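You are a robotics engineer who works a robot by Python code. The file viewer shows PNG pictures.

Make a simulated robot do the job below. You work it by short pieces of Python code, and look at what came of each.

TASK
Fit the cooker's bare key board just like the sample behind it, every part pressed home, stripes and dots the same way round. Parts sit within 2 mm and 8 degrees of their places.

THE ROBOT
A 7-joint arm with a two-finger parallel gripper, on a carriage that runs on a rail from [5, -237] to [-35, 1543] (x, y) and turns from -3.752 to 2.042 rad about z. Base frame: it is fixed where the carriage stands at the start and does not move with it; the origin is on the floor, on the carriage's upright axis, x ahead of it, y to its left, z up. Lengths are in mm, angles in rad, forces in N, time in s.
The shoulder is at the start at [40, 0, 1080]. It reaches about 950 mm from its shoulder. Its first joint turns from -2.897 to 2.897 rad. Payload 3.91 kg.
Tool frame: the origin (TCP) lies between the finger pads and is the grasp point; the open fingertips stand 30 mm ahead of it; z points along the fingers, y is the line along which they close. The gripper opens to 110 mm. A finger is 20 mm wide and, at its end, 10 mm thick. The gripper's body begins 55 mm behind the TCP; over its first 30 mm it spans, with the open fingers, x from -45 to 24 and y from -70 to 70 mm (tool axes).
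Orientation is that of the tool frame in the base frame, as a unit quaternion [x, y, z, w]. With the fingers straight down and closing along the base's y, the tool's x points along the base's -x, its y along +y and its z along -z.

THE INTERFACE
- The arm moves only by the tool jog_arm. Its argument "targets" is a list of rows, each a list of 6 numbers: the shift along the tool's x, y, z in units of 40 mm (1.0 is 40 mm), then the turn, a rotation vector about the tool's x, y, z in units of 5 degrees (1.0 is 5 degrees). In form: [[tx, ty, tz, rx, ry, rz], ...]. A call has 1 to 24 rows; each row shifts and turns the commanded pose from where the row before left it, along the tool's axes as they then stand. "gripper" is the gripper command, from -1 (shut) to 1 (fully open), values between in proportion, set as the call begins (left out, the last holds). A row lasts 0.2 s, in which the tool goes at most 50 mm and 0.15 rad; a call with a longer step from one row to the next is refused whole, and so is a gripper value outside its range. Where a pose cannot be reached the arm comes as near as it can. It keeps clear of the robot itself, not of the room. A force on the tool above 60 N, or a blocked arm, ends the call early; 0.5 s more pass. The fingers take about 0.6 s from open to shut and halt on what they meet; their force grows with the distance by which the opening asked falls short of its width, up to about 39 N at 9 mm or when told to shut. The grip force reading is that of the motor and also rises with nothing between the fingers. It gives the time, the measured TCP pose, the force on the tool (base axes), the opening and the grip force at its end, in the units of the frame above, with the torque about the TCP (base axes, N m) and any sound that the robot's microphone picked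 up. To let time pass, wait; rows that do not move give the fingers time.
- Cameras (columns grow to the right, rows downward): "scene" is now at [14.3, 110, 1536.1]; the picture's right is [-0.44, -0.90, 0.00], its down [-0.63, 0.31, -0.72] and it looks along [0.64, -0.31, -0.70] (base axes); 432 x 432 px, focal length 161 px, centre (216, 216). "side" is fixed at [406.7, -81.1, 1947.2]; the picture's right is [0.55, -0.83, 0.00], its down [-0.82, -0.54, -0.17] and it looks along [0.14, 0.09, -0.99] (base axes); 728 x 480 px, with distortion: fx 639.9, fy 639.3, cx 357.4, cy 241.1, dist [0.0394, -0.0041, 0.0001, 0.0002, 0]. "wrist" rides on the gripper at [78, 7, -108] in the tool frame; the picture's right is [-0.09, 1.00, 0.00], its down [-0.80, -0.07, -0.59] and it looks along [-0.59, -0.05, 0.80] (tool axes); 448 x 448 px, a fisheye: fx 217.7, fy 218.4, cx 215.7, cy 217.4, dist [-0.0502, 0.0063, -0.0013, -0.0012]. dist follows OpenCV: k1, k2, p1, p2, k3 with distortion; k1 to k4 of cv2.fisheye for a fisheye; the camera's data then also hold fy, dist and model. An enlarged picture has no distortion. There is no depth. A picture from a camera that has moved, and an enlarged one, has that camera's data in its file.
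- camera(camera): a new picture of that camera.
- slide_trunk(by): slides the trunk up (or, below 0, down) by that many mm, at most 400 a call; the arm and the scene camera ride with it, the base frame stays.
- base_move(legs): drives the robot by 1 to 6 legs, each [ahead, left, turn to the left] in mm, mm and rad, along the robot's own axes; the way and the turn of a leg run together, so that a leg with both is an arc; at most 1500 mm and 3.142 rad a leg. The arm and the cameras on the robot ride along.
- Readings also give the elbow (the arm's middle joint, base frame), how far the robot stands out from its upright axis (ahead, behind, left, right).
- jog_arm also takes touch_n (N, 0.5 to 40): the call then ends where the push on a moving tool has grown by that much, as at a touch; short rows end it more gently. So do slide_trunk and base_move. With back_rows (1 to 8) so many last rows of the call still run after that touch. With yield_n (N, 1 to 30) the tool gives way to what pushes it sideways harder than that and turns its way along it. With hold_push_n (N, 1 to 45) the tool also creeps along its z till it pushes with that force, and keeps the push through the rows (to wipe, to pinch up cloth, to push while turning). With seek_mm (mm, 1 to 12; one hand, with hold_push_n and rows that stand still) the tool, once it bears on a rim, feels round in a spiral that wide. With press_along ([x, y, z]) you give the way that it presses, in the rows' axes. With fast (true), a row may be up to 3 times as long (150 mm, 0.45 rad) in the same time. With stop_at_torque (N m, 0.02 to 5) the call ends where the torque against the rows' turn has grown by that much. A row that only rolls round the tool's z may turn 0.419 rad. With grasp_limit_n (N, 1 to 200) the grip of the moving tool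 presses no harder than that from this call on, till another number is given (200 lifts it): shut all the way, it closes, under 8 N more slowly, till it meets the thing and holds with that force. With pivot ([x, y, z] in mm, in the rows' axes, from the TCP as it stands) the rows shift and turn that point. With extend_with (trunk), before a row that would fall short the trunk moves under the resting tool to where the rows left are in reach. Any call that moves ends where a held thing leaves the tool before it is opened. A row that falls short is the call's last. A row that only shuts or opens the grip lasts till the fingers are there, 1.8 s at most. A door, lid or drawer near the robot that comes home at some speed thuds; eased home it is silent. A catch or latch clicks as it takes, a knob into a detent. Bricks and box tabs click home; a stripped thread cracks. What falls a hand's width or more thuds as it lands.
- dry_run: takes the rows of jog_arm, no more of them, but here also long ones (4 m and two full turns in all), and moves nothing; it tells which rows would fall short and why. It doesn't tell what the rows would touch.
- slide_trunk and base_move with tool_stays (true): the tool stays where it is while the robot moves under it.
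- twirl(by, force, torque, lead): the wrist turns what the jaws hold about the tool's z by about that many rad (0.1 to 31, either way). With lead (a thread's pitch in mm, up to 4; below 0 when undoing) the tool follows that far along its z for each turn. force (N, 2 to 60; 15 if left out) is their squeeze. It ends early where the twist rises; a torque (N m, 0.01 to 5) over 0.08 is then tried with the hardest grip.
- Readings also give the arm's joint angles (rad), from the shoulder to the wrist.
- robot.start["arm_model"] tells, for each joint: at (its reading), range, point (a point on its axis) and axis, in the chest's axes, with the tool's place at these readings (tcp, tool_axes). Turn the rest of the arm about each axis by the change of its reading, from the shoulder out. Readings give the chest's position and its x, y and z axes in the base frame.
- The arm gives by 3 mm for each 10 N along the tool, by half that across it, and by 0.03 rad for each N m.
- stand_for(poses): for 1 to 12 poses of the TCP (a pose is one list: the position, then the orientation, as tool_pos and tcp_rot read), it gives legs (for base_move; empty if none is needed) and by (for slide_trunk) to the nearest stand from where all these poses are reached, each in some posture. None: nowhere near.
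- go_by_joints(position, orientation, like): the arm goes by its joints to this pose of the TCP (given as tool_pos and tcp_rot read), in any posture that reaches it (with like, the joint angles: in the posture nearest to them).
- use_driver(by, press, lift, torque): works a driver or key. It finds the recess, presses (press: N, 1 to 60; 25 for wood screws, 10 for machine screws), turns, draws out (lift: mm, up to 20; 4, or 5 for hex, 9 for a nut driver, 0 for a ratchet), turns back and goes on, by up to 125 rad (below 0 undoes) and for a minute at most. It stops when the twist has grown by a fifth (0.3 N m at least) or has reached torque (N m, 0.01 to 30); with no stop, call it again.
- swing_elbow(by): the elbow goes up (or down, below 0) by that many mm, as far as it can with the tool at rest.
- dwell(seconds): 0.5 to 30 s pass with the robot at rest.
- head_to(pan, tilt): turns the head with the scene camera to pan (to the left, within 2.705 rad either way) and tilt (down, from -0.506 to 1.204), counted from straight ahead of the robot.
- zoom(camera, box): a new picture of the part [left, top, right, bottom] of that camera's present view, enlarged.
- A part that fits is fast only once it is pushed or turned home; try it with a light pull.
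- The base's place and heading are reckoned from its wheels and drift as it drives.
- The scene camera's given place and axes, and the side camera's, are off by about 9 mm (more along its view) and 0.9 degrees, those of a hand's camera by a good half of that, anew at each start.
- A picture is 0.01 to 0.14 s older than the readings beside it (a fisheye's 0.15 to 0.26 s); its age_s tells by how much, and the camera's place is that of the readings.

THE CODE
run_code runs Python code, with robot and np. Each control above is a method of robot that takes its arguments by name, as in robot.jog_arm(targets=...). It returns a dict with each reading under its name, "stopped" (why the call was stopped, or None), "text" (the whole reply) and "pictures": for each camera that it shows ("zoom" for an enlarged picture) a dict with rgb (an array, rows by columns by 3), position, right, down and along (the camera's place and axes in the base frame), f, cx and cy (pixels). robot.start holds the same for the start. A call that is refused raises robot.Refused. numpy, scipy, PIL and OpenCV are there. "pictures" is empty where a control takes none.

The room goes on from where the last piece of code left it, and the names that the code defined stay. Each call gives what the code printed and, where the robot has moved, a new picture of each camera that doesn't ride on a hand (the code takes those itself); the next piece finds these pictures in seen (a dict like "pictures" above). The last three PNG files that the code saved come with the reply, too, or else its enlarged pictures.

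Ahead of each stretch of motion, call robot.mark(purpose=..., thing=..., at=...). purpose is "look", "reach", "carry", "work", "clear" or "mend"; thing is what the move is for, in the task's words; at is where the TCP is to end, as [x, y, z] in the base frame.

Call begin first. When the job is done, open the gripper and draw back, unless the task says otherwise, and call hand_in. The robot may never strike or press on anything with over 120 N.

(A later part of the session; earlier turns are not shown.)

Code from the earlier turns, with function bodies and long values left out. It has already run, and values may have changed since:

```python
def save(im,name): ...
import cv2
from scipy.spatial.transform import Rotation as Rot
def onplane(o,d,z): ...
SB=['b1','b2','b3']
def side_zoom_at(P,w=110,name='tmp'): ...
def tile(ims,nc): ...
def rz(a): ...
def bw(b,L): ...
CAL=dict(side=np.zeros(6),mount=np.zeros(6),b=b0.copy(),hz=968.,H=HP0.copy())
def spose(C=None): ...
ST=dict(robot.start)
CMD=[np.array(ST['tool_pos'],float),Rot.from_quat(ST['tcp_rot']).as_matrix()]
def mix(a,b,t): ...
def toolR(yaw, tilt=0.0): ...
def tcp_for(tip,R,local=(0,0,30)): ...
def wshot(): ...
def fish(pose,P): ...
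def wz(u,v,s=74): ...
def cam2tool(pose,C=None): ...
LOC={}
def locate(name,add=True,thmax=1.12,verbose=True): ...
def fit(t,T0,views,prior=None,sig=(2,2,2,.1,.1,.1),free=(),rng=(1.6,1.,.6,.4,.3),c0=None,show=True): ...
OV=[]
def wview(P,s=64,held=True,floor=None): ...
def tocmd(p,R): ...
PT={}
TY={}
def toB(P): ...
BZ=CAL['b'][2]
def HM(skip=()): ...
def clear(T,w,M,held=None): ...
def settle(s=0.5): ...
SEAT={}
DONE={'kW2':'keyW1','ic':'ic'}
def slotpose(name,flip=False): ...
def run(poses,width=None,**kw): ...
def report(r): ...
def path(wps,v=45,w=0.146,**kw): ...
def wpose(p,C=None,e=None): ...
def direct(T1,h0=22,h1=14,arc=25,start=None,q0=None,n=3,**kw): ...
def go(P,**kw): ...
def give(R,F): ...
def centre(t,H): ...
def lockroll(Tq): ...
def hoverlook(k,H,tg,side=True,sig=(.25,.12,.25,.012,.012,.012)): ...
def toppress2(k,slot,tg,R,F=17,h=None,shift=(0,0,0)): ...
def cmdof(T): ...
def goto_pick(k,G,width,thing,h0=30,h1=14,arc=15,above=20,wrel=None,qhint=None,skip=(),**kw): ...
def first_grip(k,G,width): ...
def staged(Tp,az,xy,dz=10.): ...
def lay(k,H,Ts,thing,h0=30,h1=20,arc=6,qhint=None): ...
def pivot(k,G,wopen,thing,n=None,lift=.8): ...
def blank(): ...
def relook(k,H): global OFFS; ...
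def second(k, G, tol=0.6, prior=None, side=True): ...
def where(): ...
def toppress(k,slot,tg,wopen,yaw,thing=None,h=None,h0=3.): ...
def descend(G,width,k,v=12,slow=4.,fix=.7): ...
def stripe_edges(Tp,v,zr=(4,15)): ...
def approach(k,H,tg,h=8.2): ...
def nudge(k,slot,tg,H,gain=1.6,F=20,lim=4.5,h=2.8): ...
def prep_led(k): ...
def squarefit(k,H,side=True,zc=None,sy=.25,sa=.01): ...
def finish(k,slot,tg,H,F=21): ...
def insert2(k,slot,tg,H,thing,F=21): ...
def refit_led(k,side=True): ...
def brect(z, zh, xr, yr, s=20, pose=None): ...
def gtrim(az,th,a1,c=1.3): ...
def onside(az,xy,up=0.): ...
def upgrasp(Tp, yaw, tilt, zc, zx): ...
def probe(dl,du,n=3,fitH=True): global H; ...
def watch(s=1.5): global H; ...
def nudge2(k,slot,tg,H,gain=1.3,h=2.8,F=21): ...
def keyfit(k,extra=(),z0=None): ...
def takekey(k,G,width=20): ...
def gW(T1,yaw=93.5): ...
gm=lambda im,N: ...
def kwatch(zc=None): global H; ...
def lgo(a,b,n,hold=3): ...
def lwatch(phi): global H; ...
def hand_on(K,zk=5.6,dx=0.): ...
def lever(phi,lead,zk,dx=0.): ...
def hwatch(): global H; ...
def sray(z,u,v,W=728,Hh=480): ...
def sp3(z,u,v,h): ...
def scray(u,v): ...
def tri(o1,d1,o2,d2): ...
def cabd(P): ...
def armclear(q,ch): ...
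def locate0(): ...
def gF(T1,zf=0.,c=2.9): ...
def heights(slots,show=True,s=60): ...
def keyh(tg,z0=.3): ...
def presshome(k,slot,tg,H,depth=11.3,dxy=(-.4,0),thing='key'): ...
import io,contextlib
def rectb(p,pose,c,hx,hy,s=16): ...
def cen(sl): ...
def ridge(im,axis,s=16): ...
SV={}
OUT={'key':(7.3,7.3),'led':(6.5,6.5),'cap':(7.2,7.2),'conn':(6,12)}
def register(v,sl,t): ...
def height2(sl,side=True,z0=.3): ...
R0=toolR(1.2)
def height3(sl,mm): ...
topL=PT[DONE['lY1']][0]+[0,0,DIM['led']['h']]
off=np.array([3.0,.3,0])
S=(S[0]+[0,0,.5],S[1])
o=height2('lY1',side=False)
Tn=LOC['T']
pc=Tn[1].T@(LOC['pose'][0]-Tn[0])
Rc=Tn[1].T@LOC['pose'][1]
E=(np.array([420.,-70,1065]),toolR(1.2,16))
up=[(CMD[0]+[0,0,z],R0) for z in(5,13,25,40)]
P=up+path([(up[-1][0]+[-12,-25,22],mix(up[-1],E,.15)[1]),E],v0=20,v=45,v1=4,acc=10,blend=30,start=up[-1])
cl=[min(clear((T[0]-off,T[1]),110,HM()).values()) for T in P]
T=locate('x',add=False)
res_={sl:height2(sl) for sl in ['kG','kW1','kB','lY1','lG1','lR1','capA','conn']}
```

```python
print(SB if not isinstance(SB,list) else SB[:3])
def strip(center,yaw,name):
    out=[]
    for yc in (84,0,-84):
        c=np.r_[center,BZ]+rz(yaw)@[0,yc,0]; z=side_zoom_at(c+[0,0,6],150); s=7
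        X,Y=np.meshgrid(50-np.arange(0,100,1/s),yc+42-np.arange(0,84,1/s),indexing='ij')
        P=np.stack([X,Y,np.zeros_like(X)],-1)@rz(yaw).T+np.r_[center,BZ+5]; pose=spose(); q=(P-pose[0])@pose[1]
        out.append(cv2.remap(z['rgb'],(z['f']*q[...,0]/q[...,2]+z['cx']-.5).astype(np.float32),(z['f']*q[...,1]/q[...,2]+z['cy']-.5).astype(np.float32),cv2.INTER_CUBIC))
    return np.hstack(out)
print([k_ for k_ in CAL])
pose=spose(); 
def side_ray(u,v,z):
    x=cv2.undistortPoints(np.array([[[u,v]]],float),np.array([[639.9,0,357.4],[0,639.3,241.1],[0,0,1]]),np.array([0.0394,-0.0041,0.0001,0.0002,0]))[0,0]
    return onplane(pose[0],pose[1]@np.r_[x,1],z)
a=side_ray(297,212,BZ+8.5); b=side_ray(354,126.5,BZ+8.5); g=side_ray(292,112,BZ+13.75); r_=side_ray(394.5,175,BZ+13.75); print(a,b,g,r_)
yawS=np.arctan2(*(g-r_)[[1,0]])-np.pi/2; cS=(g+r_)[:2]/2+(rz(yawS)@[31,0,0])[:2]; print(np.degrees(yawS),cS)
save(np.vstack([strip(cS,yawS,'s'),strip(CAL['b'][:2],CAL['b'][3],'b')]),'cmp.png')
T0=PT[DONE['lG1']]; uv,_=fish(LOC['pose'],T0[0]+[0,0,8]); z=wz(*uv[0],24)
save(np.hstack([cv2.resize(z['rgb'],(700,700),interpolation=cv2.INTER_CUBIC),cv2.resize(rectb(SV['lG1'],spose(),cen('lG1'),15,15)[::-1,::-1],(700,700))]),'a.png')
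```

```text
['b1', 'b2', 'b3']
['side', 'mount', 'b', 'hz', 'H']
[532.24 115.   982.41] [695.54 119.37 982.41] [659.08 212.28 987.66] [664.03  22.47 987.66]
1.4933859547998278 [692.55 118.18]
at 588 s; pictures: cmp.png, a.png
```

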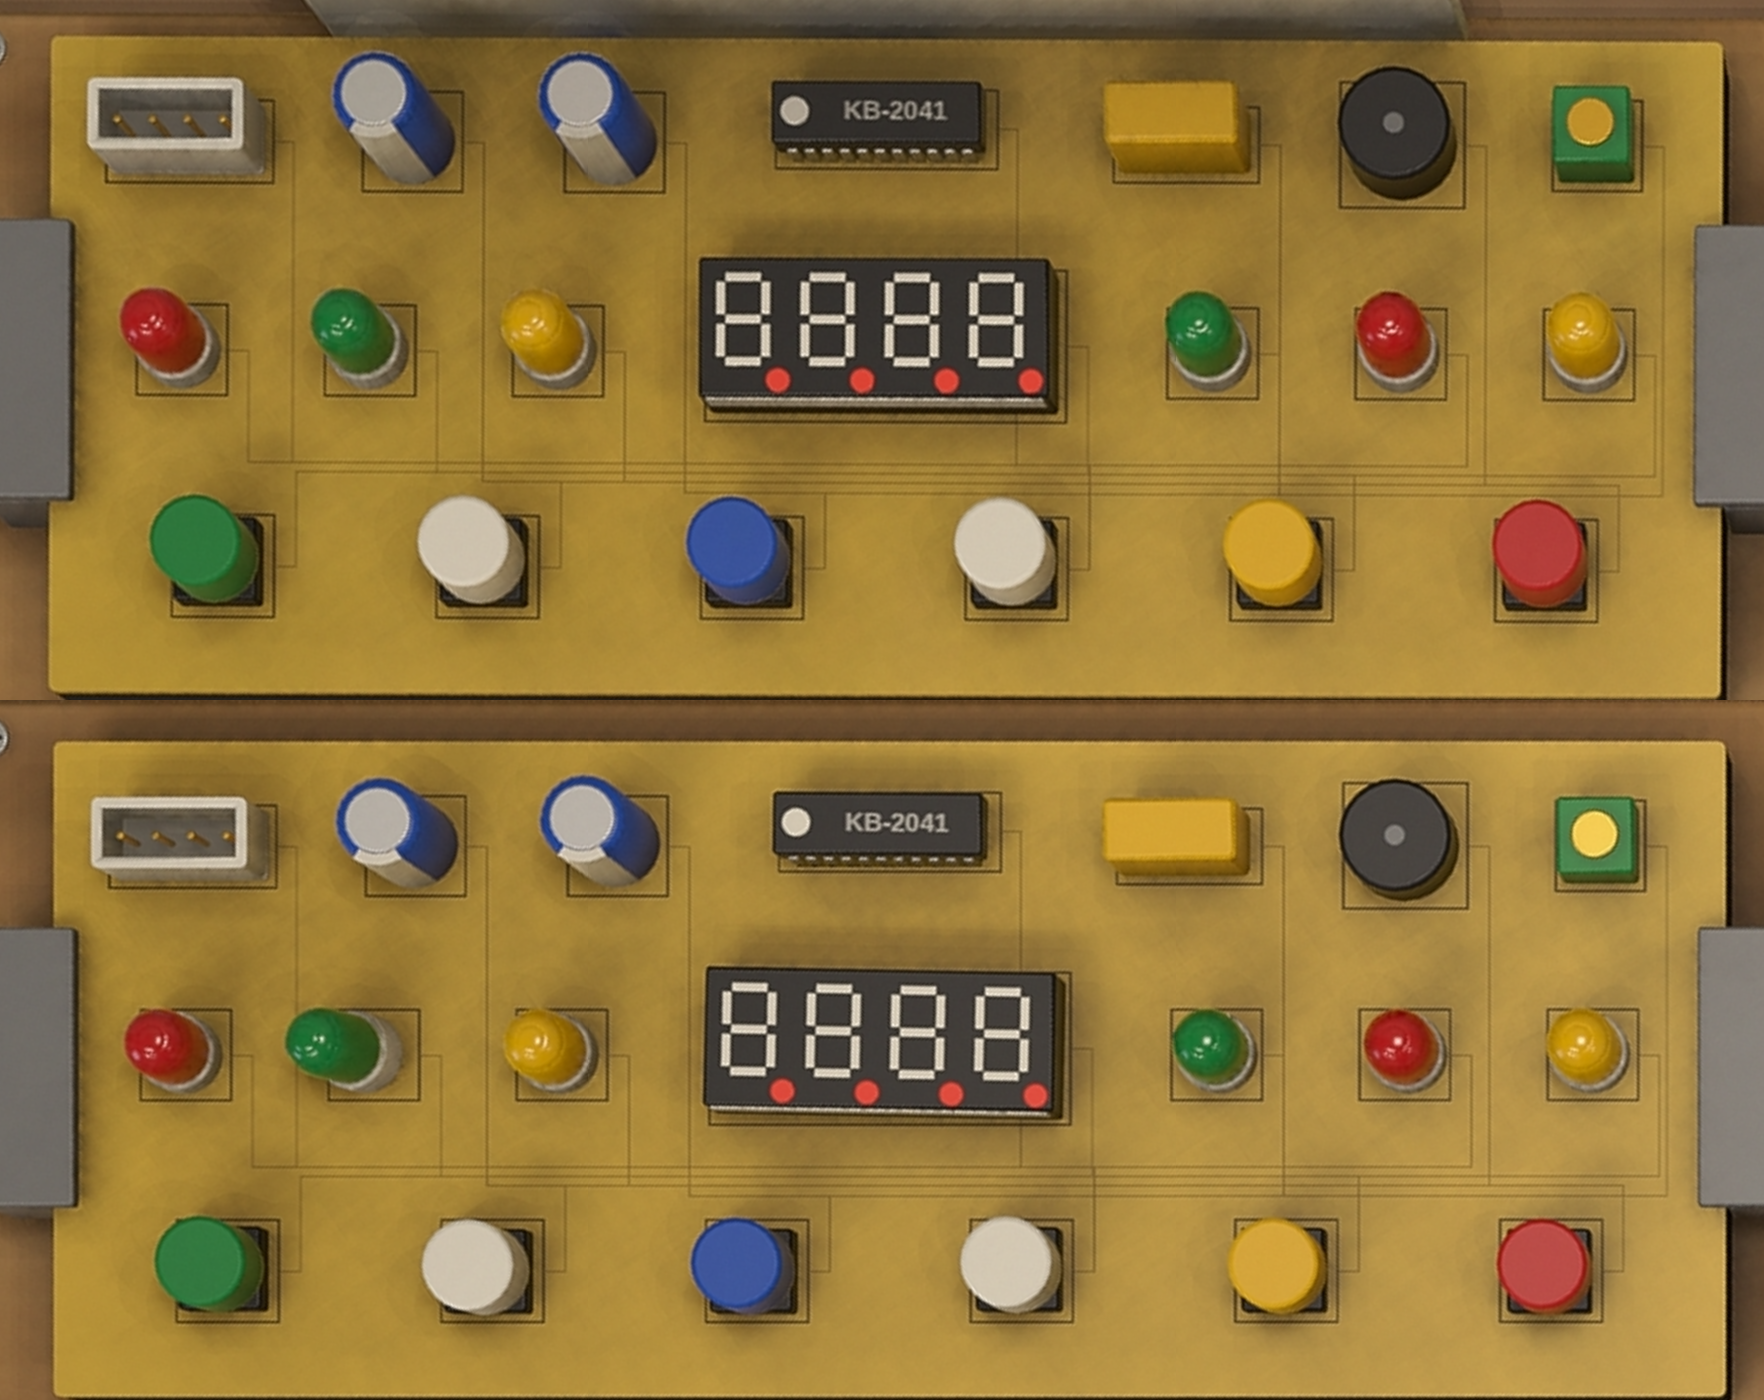

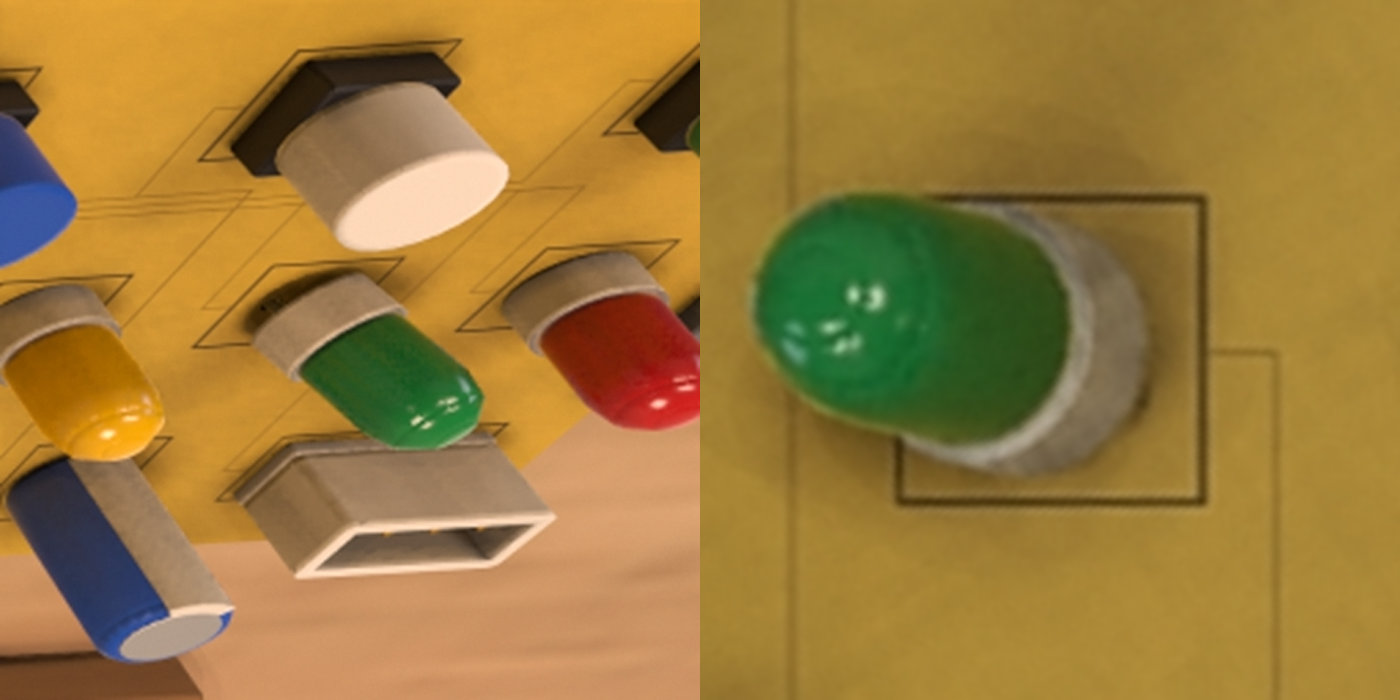

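```python
print(ST['text'])
kk=DONE['lG1']; T0=slotpose('lG1',0); print(kk,PT[kk],T0)
Rg=Rot.from_rotvec([-np.radians(17),0,0]).as_matrix(); piv=T0[0]+[0,5.5,0]
Tg=(piv+Rg@(T0[0]-piv),Rg@T0[1])
v=wview(T0[0]+[0,2,8],30)
Tl=fit('led',Tg,[v,dict(p=SV['lG1'],pose=spose())],sig=(1.5,1.5,1.5,.15,.15,.03),rng=(1.6,1.2,.8,.5,.3))
print('off',Tl[0]-T0[0],'tilt',np.degrees(Rot.from_matrix(Tl[1]@T0[1].T).as_rotvec()))
print('top',toB(np.array([Tl[0]+Tl[1]@[0,0,17.55]])))
for sl in('lR1','lY1','capA','capB'): height2(sl)
```

```text
clock: 588.2
tool_pos: [416.1, -69.9, 1063.9]
tcp_rot: [-0.012, 0.99, 0.002, 0.139]
ft_force: [0.4, 0.4, -1.1]
mean force: [-0.07, -0.18, 0.02]
torque: [0.01, 0.03, 0.03]
gripper_width: 109.5
finger_force: 0.0
joint angles: [-0.478, 0.007, -0.096, 2.258, -0.162, 0.621, 0.478]
elbow: [83.4, -185.2, 1462.5]
joints allow a turn about the tool's z of: [2.443, -3.491]
trunk travel left (down, up): [-528.0, 62.0]
robot x, y, heading: [2.1, -200.8, -0.003]
stands out: [440.0, 209.0, 1955.0, 250.0]
chest position: [3.9, -200.8, 1083.9]
chest axes: [[1.0, 0.0, 0.0], [0.0, 1.0, 0.0], [0.0, 0.0, 1.0]]
head pan, tilt: [-0.456, 0.773]
ledG2 (array([527.14, 189.13, 973.91]), array([[ 1.  , -0.02,  0.  ],
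       [ 0.02,  1.  ,  0.  ],
       [ 0.  ,  0.  ,  1.  ]])) (array([527.14, 189.13, 973.91]), array([[ 1.  , -0.02,  0.  ],
       [ 0.02,  1.  ,  0.  ],
       [ 0.  ,  0.  ,  1.  ]]))
fit led pos [527.16 189.69 975.13] axis [-0.01  0.25  0.97] x [1.   0.02 0.  ] moved [-0.06 -0.08 -0.28] [ 2.75 -0.52 -0.16] sd [0.05 0.06 0.07] [0.65 0.6  1.3 ] {}
off [0.01 0.56 1.22] tilt [-14.25  -0.5   -0.23]
top [[-0.02 78.88 18.23]]
lR1 reg [[0.04, 0.04], [0.02, 0.06]] off [-0.11  0.25  0.15] turn [ 2.1  0.4 -0.1]
lY1 reg [[0.04, 0.08], [0.02, 0.16]] off [-0.08  0.32 -0.02] turn [ 1.2  0.  -0.2]
capA reg [[0.16, 0.02], [0.16, 0.07]] off [-0.04 -0.12  0.25] turn [ 1.3  0.4 -0.1]
capB reg [[0.16, 0.04], [0.1, 0.14]] off [0.08 0.03 0.03] turn [ 0.6  1.1 -0.2]
at 588 s; pictures: fit.png
```

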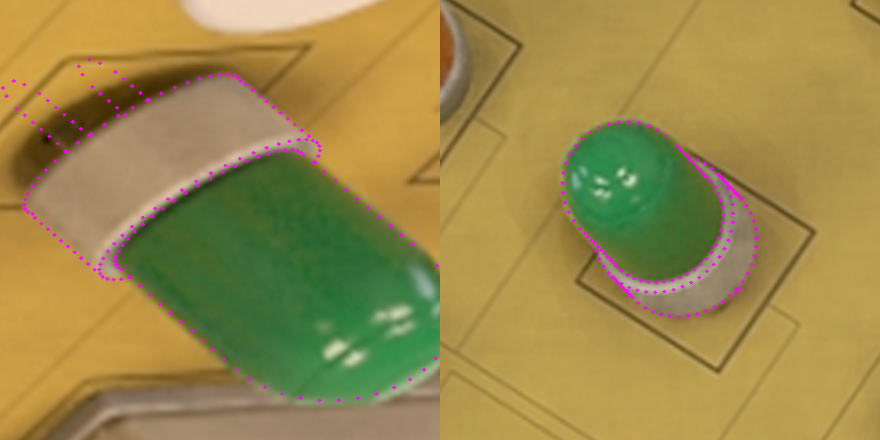

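```python
def locate2(slots):
    with contextlib.redirect_stdout(io.StringIO()): locate('x',add=False)
    for it in range(2):
        A=[];b=[]
        for sl in slots:
            t=TY[DONE[sl]]; P_=bw(CAL['b'],cen(sl))[0]; C=LOC['pose'][0]; D=np.linalg.norm(P_-C)
            v=wview(P_,int(np.clip(218*40/D,48,110))); reg=register(v,sl,t); d=v['pose'][0]-C; g=(P_-C)[:2]/(C[2]-P_[2])
            for ax in(0,1):
                if reg[ax][1]>.15 and abs(reg[ax][0])<.97: A.append([ax==0,ax==1,g[ax]]); b.append(d[ax])
        A=np.array(A,float); b=np.array(b); x=np.linalg.lstsq(np.vstack([A,np.eye(3)*.05]),np.r_[b,0,0,0],rcond=None)[0]
        LOC['pose']=(LOC['pose'][0]+x,LOC['pose'][1]); LOC['T']=cam2tool(LOC['pose']); print('outline fix',x.round(2),'n',len(b),'rms %.2f'%np.sqrt(((A@x-b)**2).mean()))
    print('true-cmd',LOC['T'][0]-CMD[0]); return LOC['T']
k=kk; tg=T0; PT[k]=Tl
G=(tcp_for(tg[0]+[0,.5,7.0],R0),R0); print('clear at grasp',clear(G,19,HM([k])),clear(G,22,HM([k])),clear(G,19,HM()))
pre=(G[0]+[2.6,.3,19.5],R0)
P=direct(pre,h0=0,h1=16,arc=4,v0=10,v1=2,acc=9,v=45)
print([np.round(T[0]+T[1]@[0,0,30]-[0,0,BZ],0).tolist() for T in P])
robot.mark(purpose='mend',thing='left green LED, set it upright',at=list(map(float,G[0])))
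go(P,width=19); settle()
T=locate2(['kG','kW1','kB','kW2','lY1','lR1']); print('above grasp',T[0]-G[0])
save(wview(tg[0]+[0,0,10],100)['p']['rgb'],'a.png')
```

```text
clear at grasp {'fing': 6.6, 'body': 71.4, 'motor': 74.4, 'cam': 158.5, 'wrist': 116.4} {'fing': 2.0, 'body': 71.4, 'motor': 74.4, 'cam': 158.5, 'wrist': 116.4} {'fing': 6.6, 'body': 71.4, 'motor': 74.4, 'cam': 158.5, 'wrist': 116.4}
direct 11 err 0.0 max step [0.03 0.1  0.02 0.15 0.02 0.09 0.03] end [-0.65  0.72  0.04  1.27 -0.03  1.16  0.67]
[[433.0, -58.0, 62.0], [441.0, -38.0, 61.0], [451.0, -11.0, 60.0], [465.0, 23.0, 59.0], [480.0, 62.0, 56.0], [495.0, 101.0, 53.0], [508.0, 135.0, 49.0], [519.0, 162.0, 46.0], [527.0, 182.0, 41.0], [530.0, 190.0, 32.0], [530.0, 190.0, 27.0]]
rows 14 clear {'fing': (18.3, 10.7), 'body': (90.9, 10.7), 'motor': (93.9, 10.7), 'cam': (178.0, 10.7), 'wrist': (135.9, 10.7)}
t 591.1 d_cmd [-2.4 -0.6 -0.6] F [0.3, 0.4, -1.4] w 18.8 q [-0.67  0.71  0.01  1.28 -0.01  1.15  0.66]  mean force: [-0.04, -0.12, 0.26]
Traceback (most recent call last):
  File "code283", line 20, in <module>
    T=locate2(['kG','kW1','kB','kW2','lY1','lR1']); print('above grasp',T[0]-G[0])
  File "code283", line 10, in locate2
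    A=np.array(A,float); b=np.array(b); x=np.linalg.lstsq(np.vstack([A,np.eye(3)*.05]),np.r_[b,0,0,0],rcond=None)[0]
                                                          ~~~~~~~~~^^^^^^^^^^^^^^^^^^^
ValueError: all the input array dimensions except for the concatenation axis must match exactly, but along dimension 1, the array at index 0 has size 0 and the array at index 1 has size 3
at 592 s; pictures: scene, side, 2800_zoom.png, 2801_zoom.png, 2802_zoom.png
```

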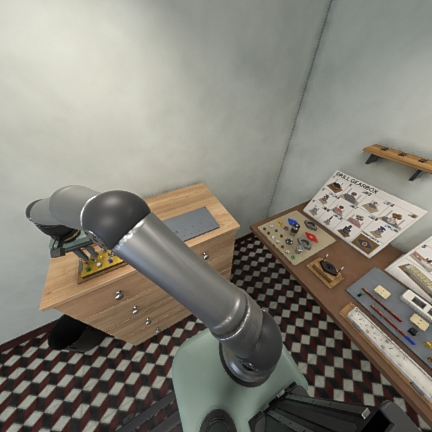

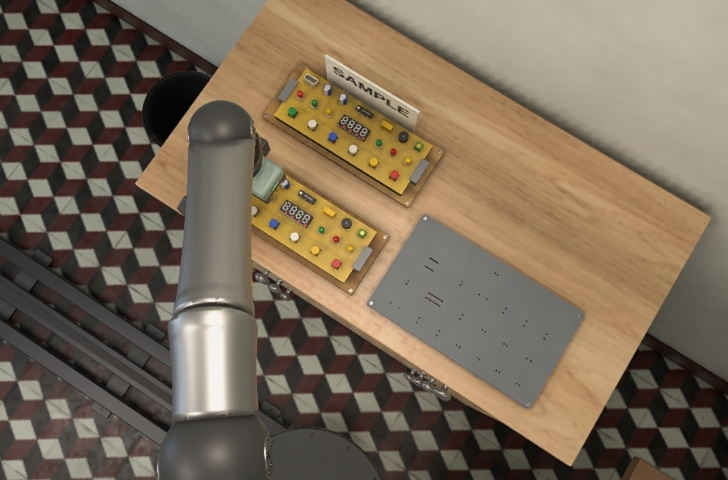

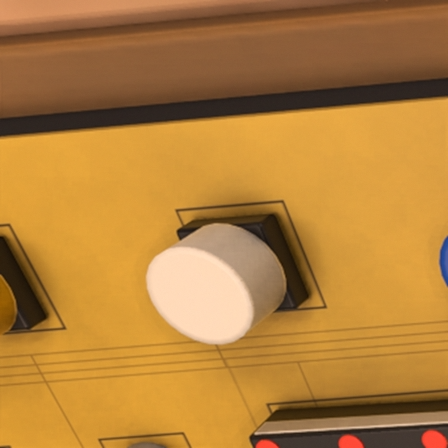

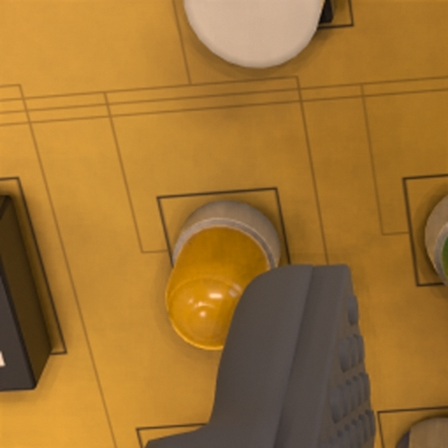

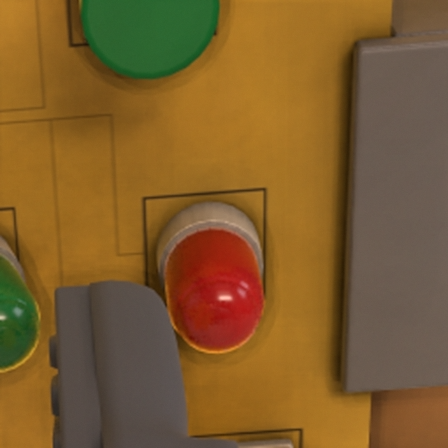

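```python
def register(v,sl,t,rg=1.):
    c=cen(sl); ax,ay=OUT[t]; s=16; h=int(max(ax,ay)+5); im=rectb(v['p'],v['pose'],c,h,h); tt=np.arange(2*h*s)/s-h+.5/s; out=[]
    for axis,a,b in((0,ax,ay),(1,ay,ax)):
        R=ridge(im,axis); R=R if axis==0 else R.T
        pr=np.clip(R[:,abs(tt)<b],0,.3).mean(1); ds=np.arange(-rg,rg+.01,.02)
        sc=np.array([np.interp(-a+d,tt,pr)+np.interp(a+d,tt,pr) for d in ds]); out.append((ds[sc.argmax()],sc.max()))
    d=rz(CAL['b'][3])@np.array([out[0][0],out[1][0],0]); v['pose']=(v['pose'][0]-d,v['pose'][1]); return np.round(out,2).tolist()
def locate2(slots,verbose=True):
    w=wshot(); pose=wpose(w); LOC.update(w=w,pose=pose,T=cam2tool(pose),cmd=tuple(CMD))
    for rg in (2.8,.8):
        A=[];b=[];rs=[]
        for sl in slots:
            t=TY[DONE[sl]]; P_=bw(CAL['b'],cen(sl))[0]; C=LOC['pose'][0]; D=np.linalg.norm(P_-C)
            v=wview(P_,int(np.clip(218*40/D,48,110))); reg=register(v,sl,t,rg); d=v['pose'][0]-C; g=(P_-C)[:2]/(C[2]-P_[2]); rs.append(reg)
            for ax in(0,1):
                if reg[ax][1]>.15 and abs(reg[ax][0])<rg-.03: A.append([ax==0,ax==1,g[ax]]); b.append(d[ax])
        A=np.array(A,float); b=np.array(b); x=np.linalg.lstsq(np.vstack([A,np.eye(3)*.05]),np.r_[b,0,0,0],rcond=None)[0]
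        LOC['pose']=(LOC['pose'][0]+x,LOC['pose'][1]); LOC['T']=cam2tool(LOC['pose'])
        if verbose: print('outline fix',x.round(2),'n',len(b),'rms %.2f'%np.sqrt(((A@x-b)**2).mean()))
    print('true-cmd',LOC['T'][0]-CMD[0],np.degrees(Rot.from_matrix(LOC['T'][1]@CMD[1].T).as_rotvec())); return LOC['T']
print(LOC['e'],LOC['T'][0]-CMD[0])
SL=['kG','kW1','kB','kW2','kY','lY1','lR1']
T=locate2(SL); print('above grasp',T[0]-G[0])
v=wview(tg[0]+[0,0,8],60); Tl2=fit('led',Tl,[v,dict(p=SV['lG1'],pose=spose())],sig=(.5,.5,.5,.05,.05,.03),rng=(.8,.5,.3),show=False)
save(tile([cv2.resize(wview(tg[0]+[0,0,10],100)['p']['rgb'],(440,440)),OV[0]],2),'a.png')
```

```text
[0. 0. 0. 0. 0. 0.] [-1.64 -1.89 -0.3 ]
outline fix [-1.2   1.34  0.18] n 14 rms 0.03
outline fix [-0.04 -0.    0.04] n 14 rms 0.03
true-cmd [-2.88 -0.56 -0.09] [ 0.13 -0.11 -0.13]
above grasp [-0.28 -0.26 19.41]
fit led pos [527.09 189.75 975.09] axis [0.01 0.24 0.97] x [ 1.    0.02 -0.01] moved [ 0.06  0.01 -0.03] [ 0.29  0.89 -0.11] sd [0.06 0.05 0.13] [0.58 0.74 1.69] {}
at 592 s; pictures: a.png
```

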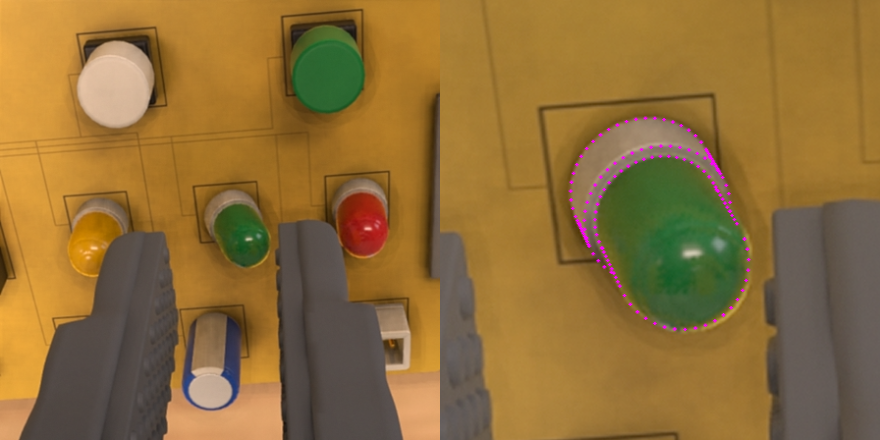

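```python
g=tocmd(*G); g=(g[0]+[0,.1,.3],g[1])
r=run([(g[0]+[0,0,z],g[1]) for z in(14,10,6,3,.8,0,0,0)],touch_n=3.)
if r['stopped']: settle()
T=locate2(SL[:5],verbose=False); print('off grasp',T[0]-G[0])
v=wview(tg[0]+[0,0,8],100); save(cv2.resize(v['p']['rgb'],(700,700),interpolation=cv2.INTER_CUBIC),'a.png')
```

```text
t 593.4 d_cmd [-2.9 -0.6  0.9] F [-0.7, -0.4, -0.2] w 18.8 q [-0.67  0.73  0.01  1.3  -0.01  1.11  0.66]  mean force: [-0.04, 0.09, 0.09]
true-cmd [-2.89 -0.01 -0.21] [ 0.19 -0.21 -0.35]
off grasp [-0.01  0.65  0.18]
at 593 s; pictures: scene, side, a.png
```

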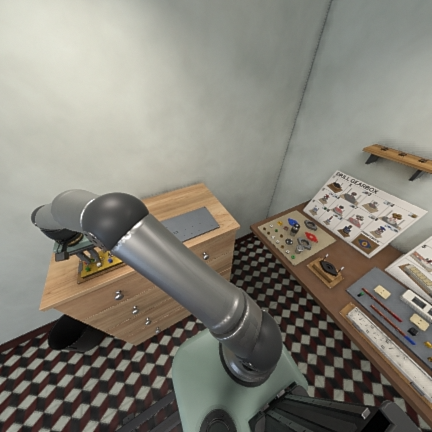

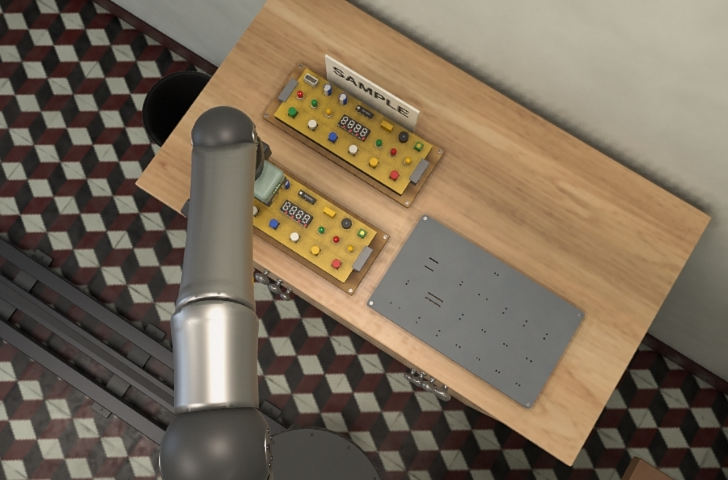

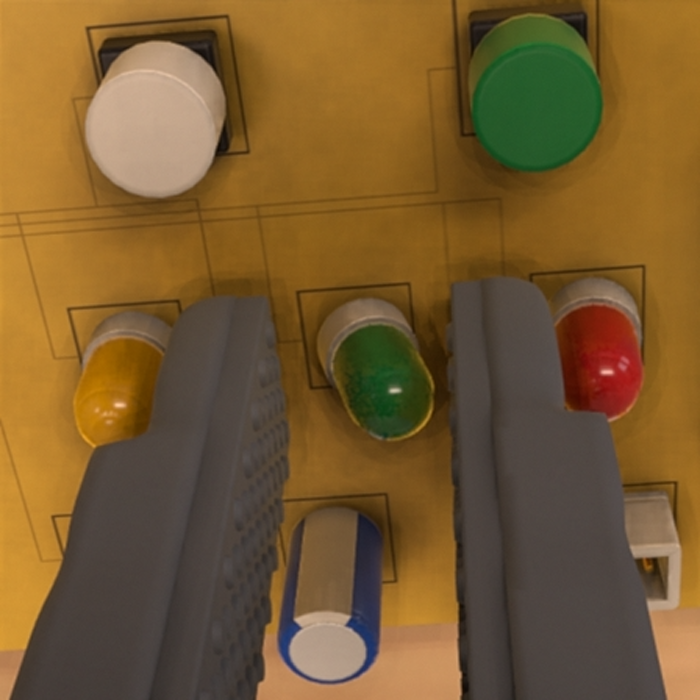

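```python
c=(CMD[0]+[0,-1.1,0],CMD[1])
robot.mark(purpose='mend',thing='left green LED, set it upright',at=list(map(float,G[0]-[0,.5,0])))
r=run([c]*7,width=0,grasp_limit_n=18.)
T=locate2(SL[:5],verbose=False); print('tip vs seat',T[0]+T[1]@[0,0,30]-tg[0], ST['finger_force'],ST['torque'])
v=wview(tg[0]+[0,0,6],48)
Tl3=fit('led',(tg[0]+[0,0,.8],tg[1]),[v],sig=(.3,.6,1.5,.1,.05,.03),rng=(1.4,1,.6,.4,.3),show=False); print(Tl3[0]-tg[0])
save(tile([cv2.resize(wview(tg[0]+[0,0,8],60)['p']['rgb'],(440,440)),OV[0]],2),'a.png')
```

```text
t 594.9 d_cmd [-2.4  0.6 -0.8] F [-0.1, -0.2, -0.2] w 9.0 q [-0.67  0.73  0.01  1.3  -0.01  1.12  0.66]  mean force: [0.11, 0.58, 0.13]
true-cmd [-2.87  0.14  0.19] [-0.07  0.01  0.1 ]
tip vs seat [-0.06  0.09  7.58] 25.4 [-0.02, 0.02, -0.03]
fit led pos [527.04 188.83 975.46] axis [0.02 0.04 1.  ] x [ 1.    0.02 -0.02] moved [0.07 0.03 0.74] [-2.15  1.13 -0.01] sd [0.27 0.13 0.51] [1.64 1.07 1.72] {}
[-0.11 -0.3   1.55]
at 595 s; pictures: scene, side, a.png
```

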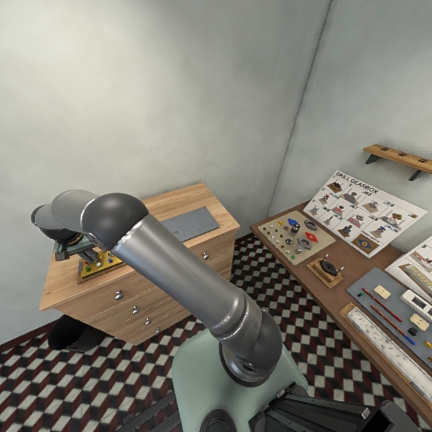

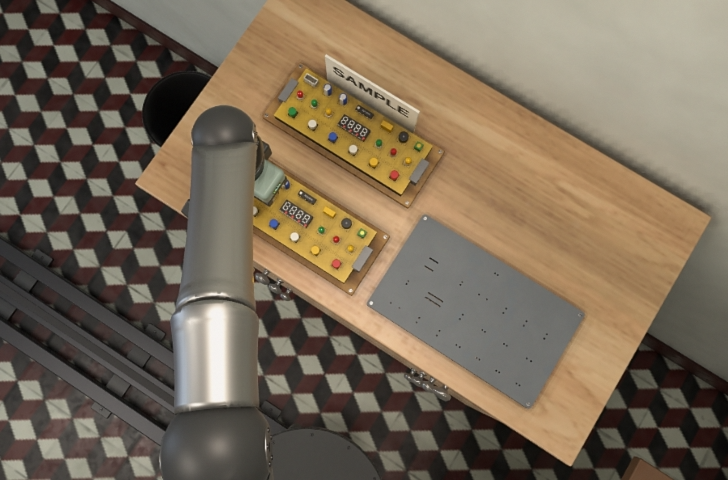

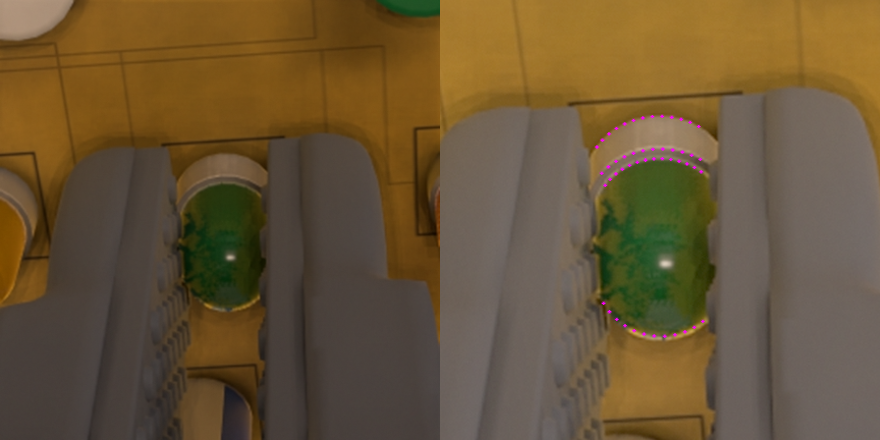

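```python
c=(CMD[0].copy(),CMD[1].copy())
robot.mark(purpose='work',thing='press the left green LED home',at=list(map(float,T[0]-[0,0,1.5])))
r=run([(c[0]+[-.5*z/9,0,-z],c[1]) for z in(.5,2,4,6,8,9,9,9)],width=0,grasp_limit_n=200.)
T=locate2(SL[:5],verbose=False); print('tip vs seat',T[0]+T[1]@[0,0,30]-tg[0], ST['finger_force'],ST['torque'])
v=wview(tg[0]+[0,0,6],48)
Tl4=fit('led',(tg[0]+[0,0,.3],tg[1]),[v],sig=(.3,.6,1.5,.1,.05,.03),rng=(1.4,1,.6,.4,.3),show=False); print(Tl4[0]-tg[0])
save(OV[0],'a.png')
```

```text
t 596.6 d_cmd [-1.8 -1.   6. ] F [-0.5, -0.8, 14.7] w 8.8 q [-0.67  0.73  0.01  1.3  -0.01  1.11  0.66]  mean force: [-0.61, -0.99, 15.52]
true-cmd [-2.68 -0.4   7.57] [ 0.13 -0.2   0.25]
tip vs seat [-0.26 -0.34  5.96] 25.1 [-0.04, -0.03, 0.0]
fit led pos [527.11 188.77 973.96] axis [ 0. -0.  1.] x [1.   0.02 0.  ] moved [-0.04 -0.39 -0.26] [ 0.22  0.   -0.  ] sd [0.28 0.13 0.5 ] [1.75 1.   1.72] {}
[-0.04 -0.36  0.04]
at 597 s; pictures: scene, side, a.png
```

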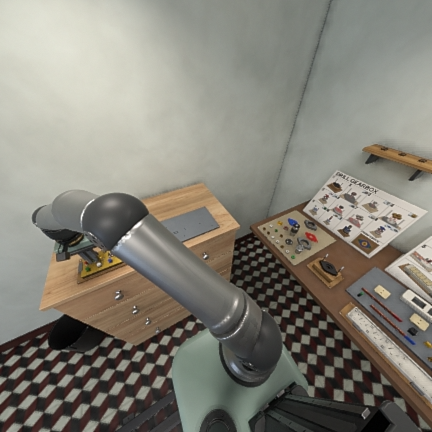

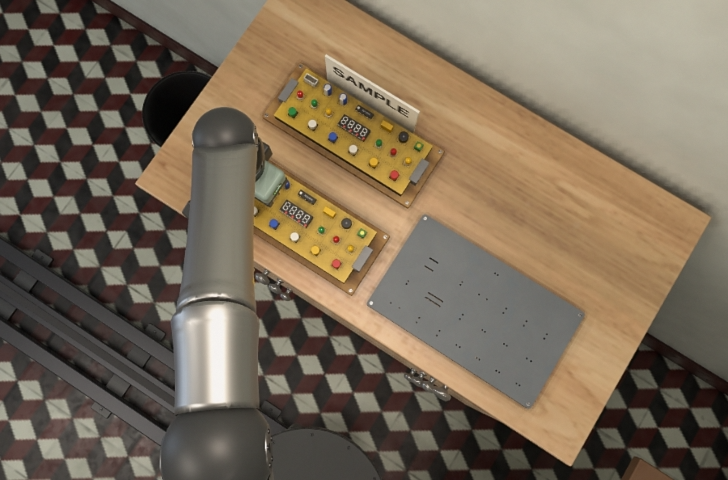

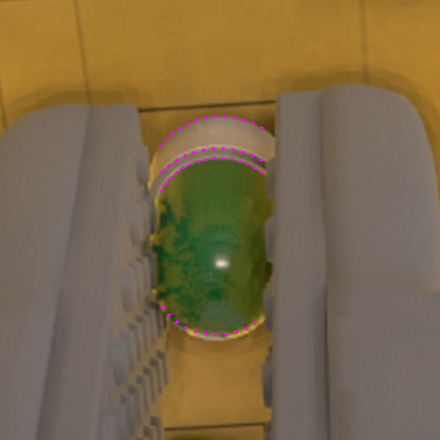

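```python
c6=(CMD[0].copy(),CMD[1].copy())
robot.mark(purpose='work',thing='check the left green LED with a light pull',at=list(map(float,T[0])))
r=run([(c6[0]+[.4*z/8,.2*z/8,z],c6[1]) for z in(2.5,4.8,6.5,7.5,8,8,8,8)])
T=locate2(SL[:5],verbose=False); print('tip vs seat',T[0]+T[1]@[0,0,30]-tg[0]); save(wview(tg[0]+[0,0,6],48)['p']['rgb'],'a.png')
```

```text
t 598.3 d_cmd [-2.1 -1.1 -1.8] F [0.7, 1.3, -0.4] w 8.8 q [-0.67  0.73  0.01  1.3  -0.01  1.12  0.66]  mean force: [0.2, 0.31, 0.09]
true-cmd [-2.86 -0.45 -0.48] [-0.19 -0.03  0.17]
tip vs seat [-0.12 -0.36  5.9 ]
at 598 s; pictures: scene, side, a.png
```

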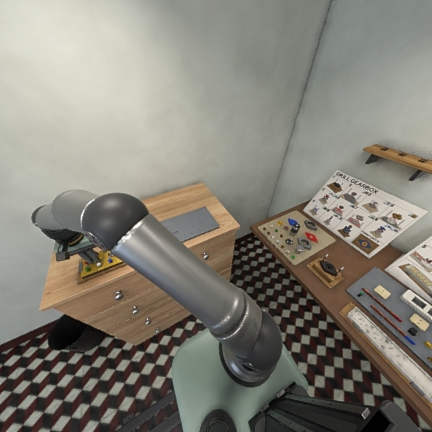

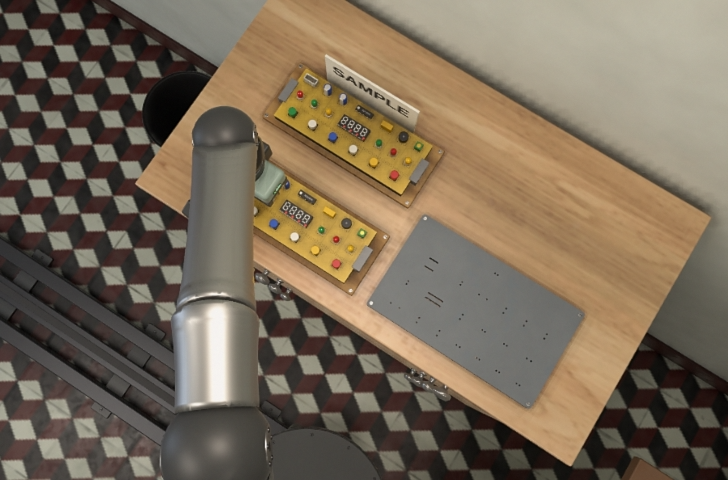

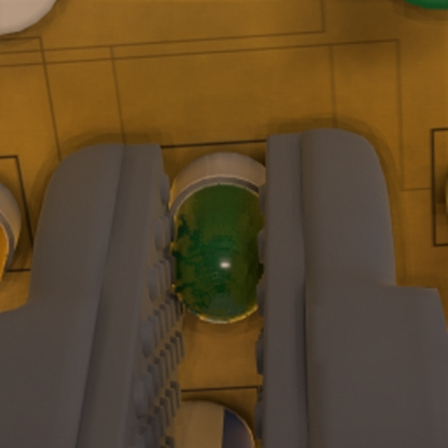

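```python
r=run([(c6[0]+[.4,.2,z],c6[1]) for z in(8.6,9.1,9.1,9.1,9.1)])
T=locate2(SL[:5],verbose=False); print('tip vs seat',T[0]+T[1]@[0,0,30]-tg[0]); save(wview(tg[0]+[0,0,6],48)['p']['rgb'],'a.png')
```

```text
t 599.9 d_cmd [-2.  -1.  -2.7] F [-0.8, -0.5, -1.9] w 8.8 q [-0.67  0.73  0.01  1.3  -0.01  1.12  0.66]  mean force: [-0.08, -0.16, -0.14]
true-cmd [-2.78 -0.4  -1.6 ] [-0.26  0.03  0.17]
tip vs seat [-0.08 -0.35  5.89]
at 600 s; pictures: scene, side, a.png
```

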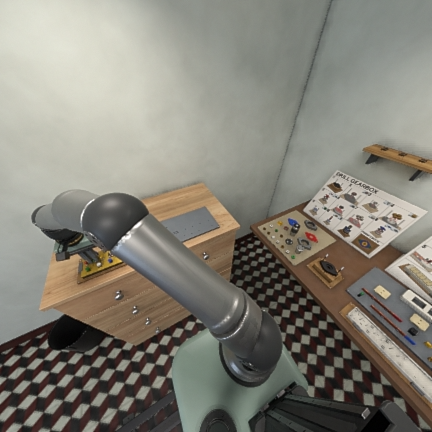

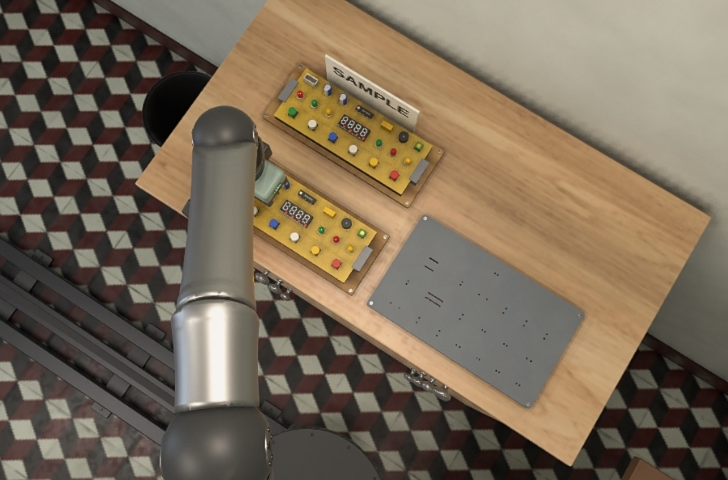

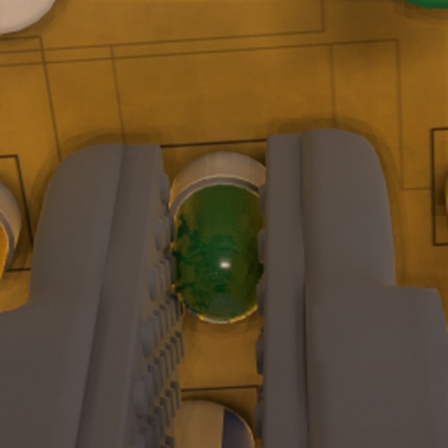

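```python
settle(); report(ST)
T=locate2(SL[:5],verbose=False); print('tip vs seat',T[0]+T[1]@[0,0,30]-tg[0]); save(wview(tg[0]+[0,0,6],48)['p']['rgb'],'a.png')
```

```text
t 600.4 d_cmd [-1.9 -0.1 -1.5] F [-0.7, 0.9, -2.0] w 8.8 q [-0.67  0.73  0.01  1.3  -0.01  1.12  0.66]  mean force: [-0.31, -0.36, -2.34]
true-cmd [-2.8  -0.37 -1.28] [-0.26  0.03  0.17]
tip vs seat [-0.09 -0.32  6.21]
at 600 s; pictures: scene, side, a.png
```

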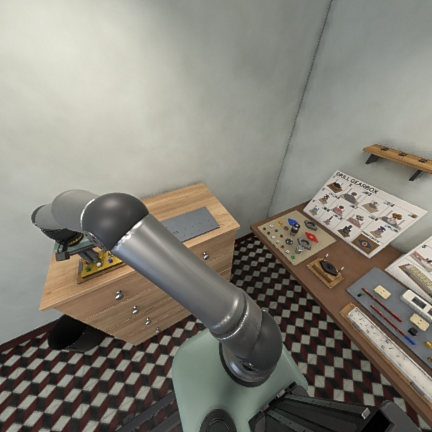

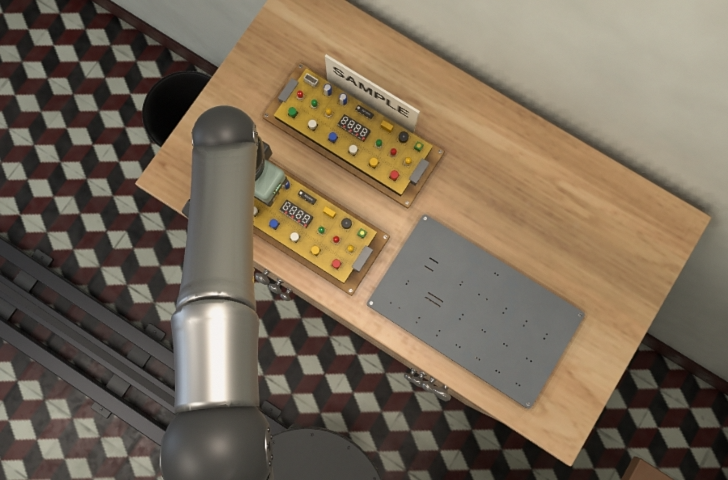

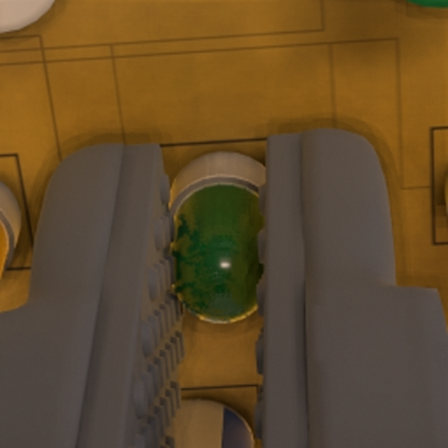

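```python
PT[k]=tg
robot.mark(purpose='work',thing='press the left green LED home',at=list(map(float,T[0]-[0,0,.3])))
r=run([(c6[0]+[.4,.2,z],c6[1]) for z in(6,3,2,2,4,6,6.3)])
robot.mark(purpose='clear',thing='left green LED',at=list(map(float,T[0]+[0,0,45])))
run([tuple(CMD)]*2,width=16.)
print(ST['gripper_width'])
assert 14.5<ST['gripper_width']<18
up=[(CMD[0]+[0,0,z],R0) for z in(5,14,27,42,55)]
run(up)
robot.mark(purpose='clear',thing='key board, draw back',at=list(map(float,E[0])))
P=path([(up[-1][0]+[-15,-30,12],mix(up[-1],E,.15)[1]),E],v0=14,v=45,v1=4,acc=10,blend=30)
print([np.round(T[0]+T[1]@[0,0,30]-[0,0,BZ],0).tolist() for T in P])
assert min(min(clear((T[0]-off,T[1]),w_,HM()).values()) for T in [tuple(CMD)]+P for w_ in(16,40,60,85,110))>20
run(P+[P[-1]]*3,width=110)
T=locate('x',add=False)
```

```text
t 602.1 d_cmd [-2.  -0.1  0.9] F [0.2, -1.3, 2.6] w 8.8 q [-0.67  0.73  0.01  1.3  -0.01  1.12  0.66]  
t 602.8 d_cmd [-2.1 -0.4  0.4] F [-0.1, 0.6, -0.2] w 15.5 q [-0.67  0.73  0.01  1.3  -0.01  1.11  0.66]  mean force: [0.15, -0.14, 0.93]
15.5
t 604.9 d_cmd [-1.4 -1.4 -0.9] F [-1.0, 0.5, 0.7] w 15.5 q [-0.67  0.68  0.01  1.23 -0.01  1.23  0.66]  
[[523.0, 175.0, 65.0], [514.0, 152.0, 70.0], [501.0, 121.0, 70.0], [487.0, 83.0, 68.0], [472.0, 44.0, 67.0], [458.0, 7.0, 65.0], [446.0, -24.0, 64.0], [437.0, -47.0, 63.0], [431.0, -62.0, 63.0], [428.0, -70.0, 62.0]]
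t 607.6 d_cmd [-1.5 -1.4 -1.5] F [0.5, 0.4, -0.2] w 109.8 q [-0.49  0.01 -0.11  2.26 -0.15  0.62  0.47]  mean force: [0.12, -0.2, -0.26]
x holes 20 rms 0.15 e [-1.13  0.64  0.28] [ 0.09  0.05 -0.05] sd [0.13 0.14 0.16] | true-cmd [-2.94 -1.52 -0.55] [ 0.19  0.31 -0.04]
at 608 s; pictures: scene, side, 2913_zoom.png, 2914_zoom.png, 2915_zoom.png
```

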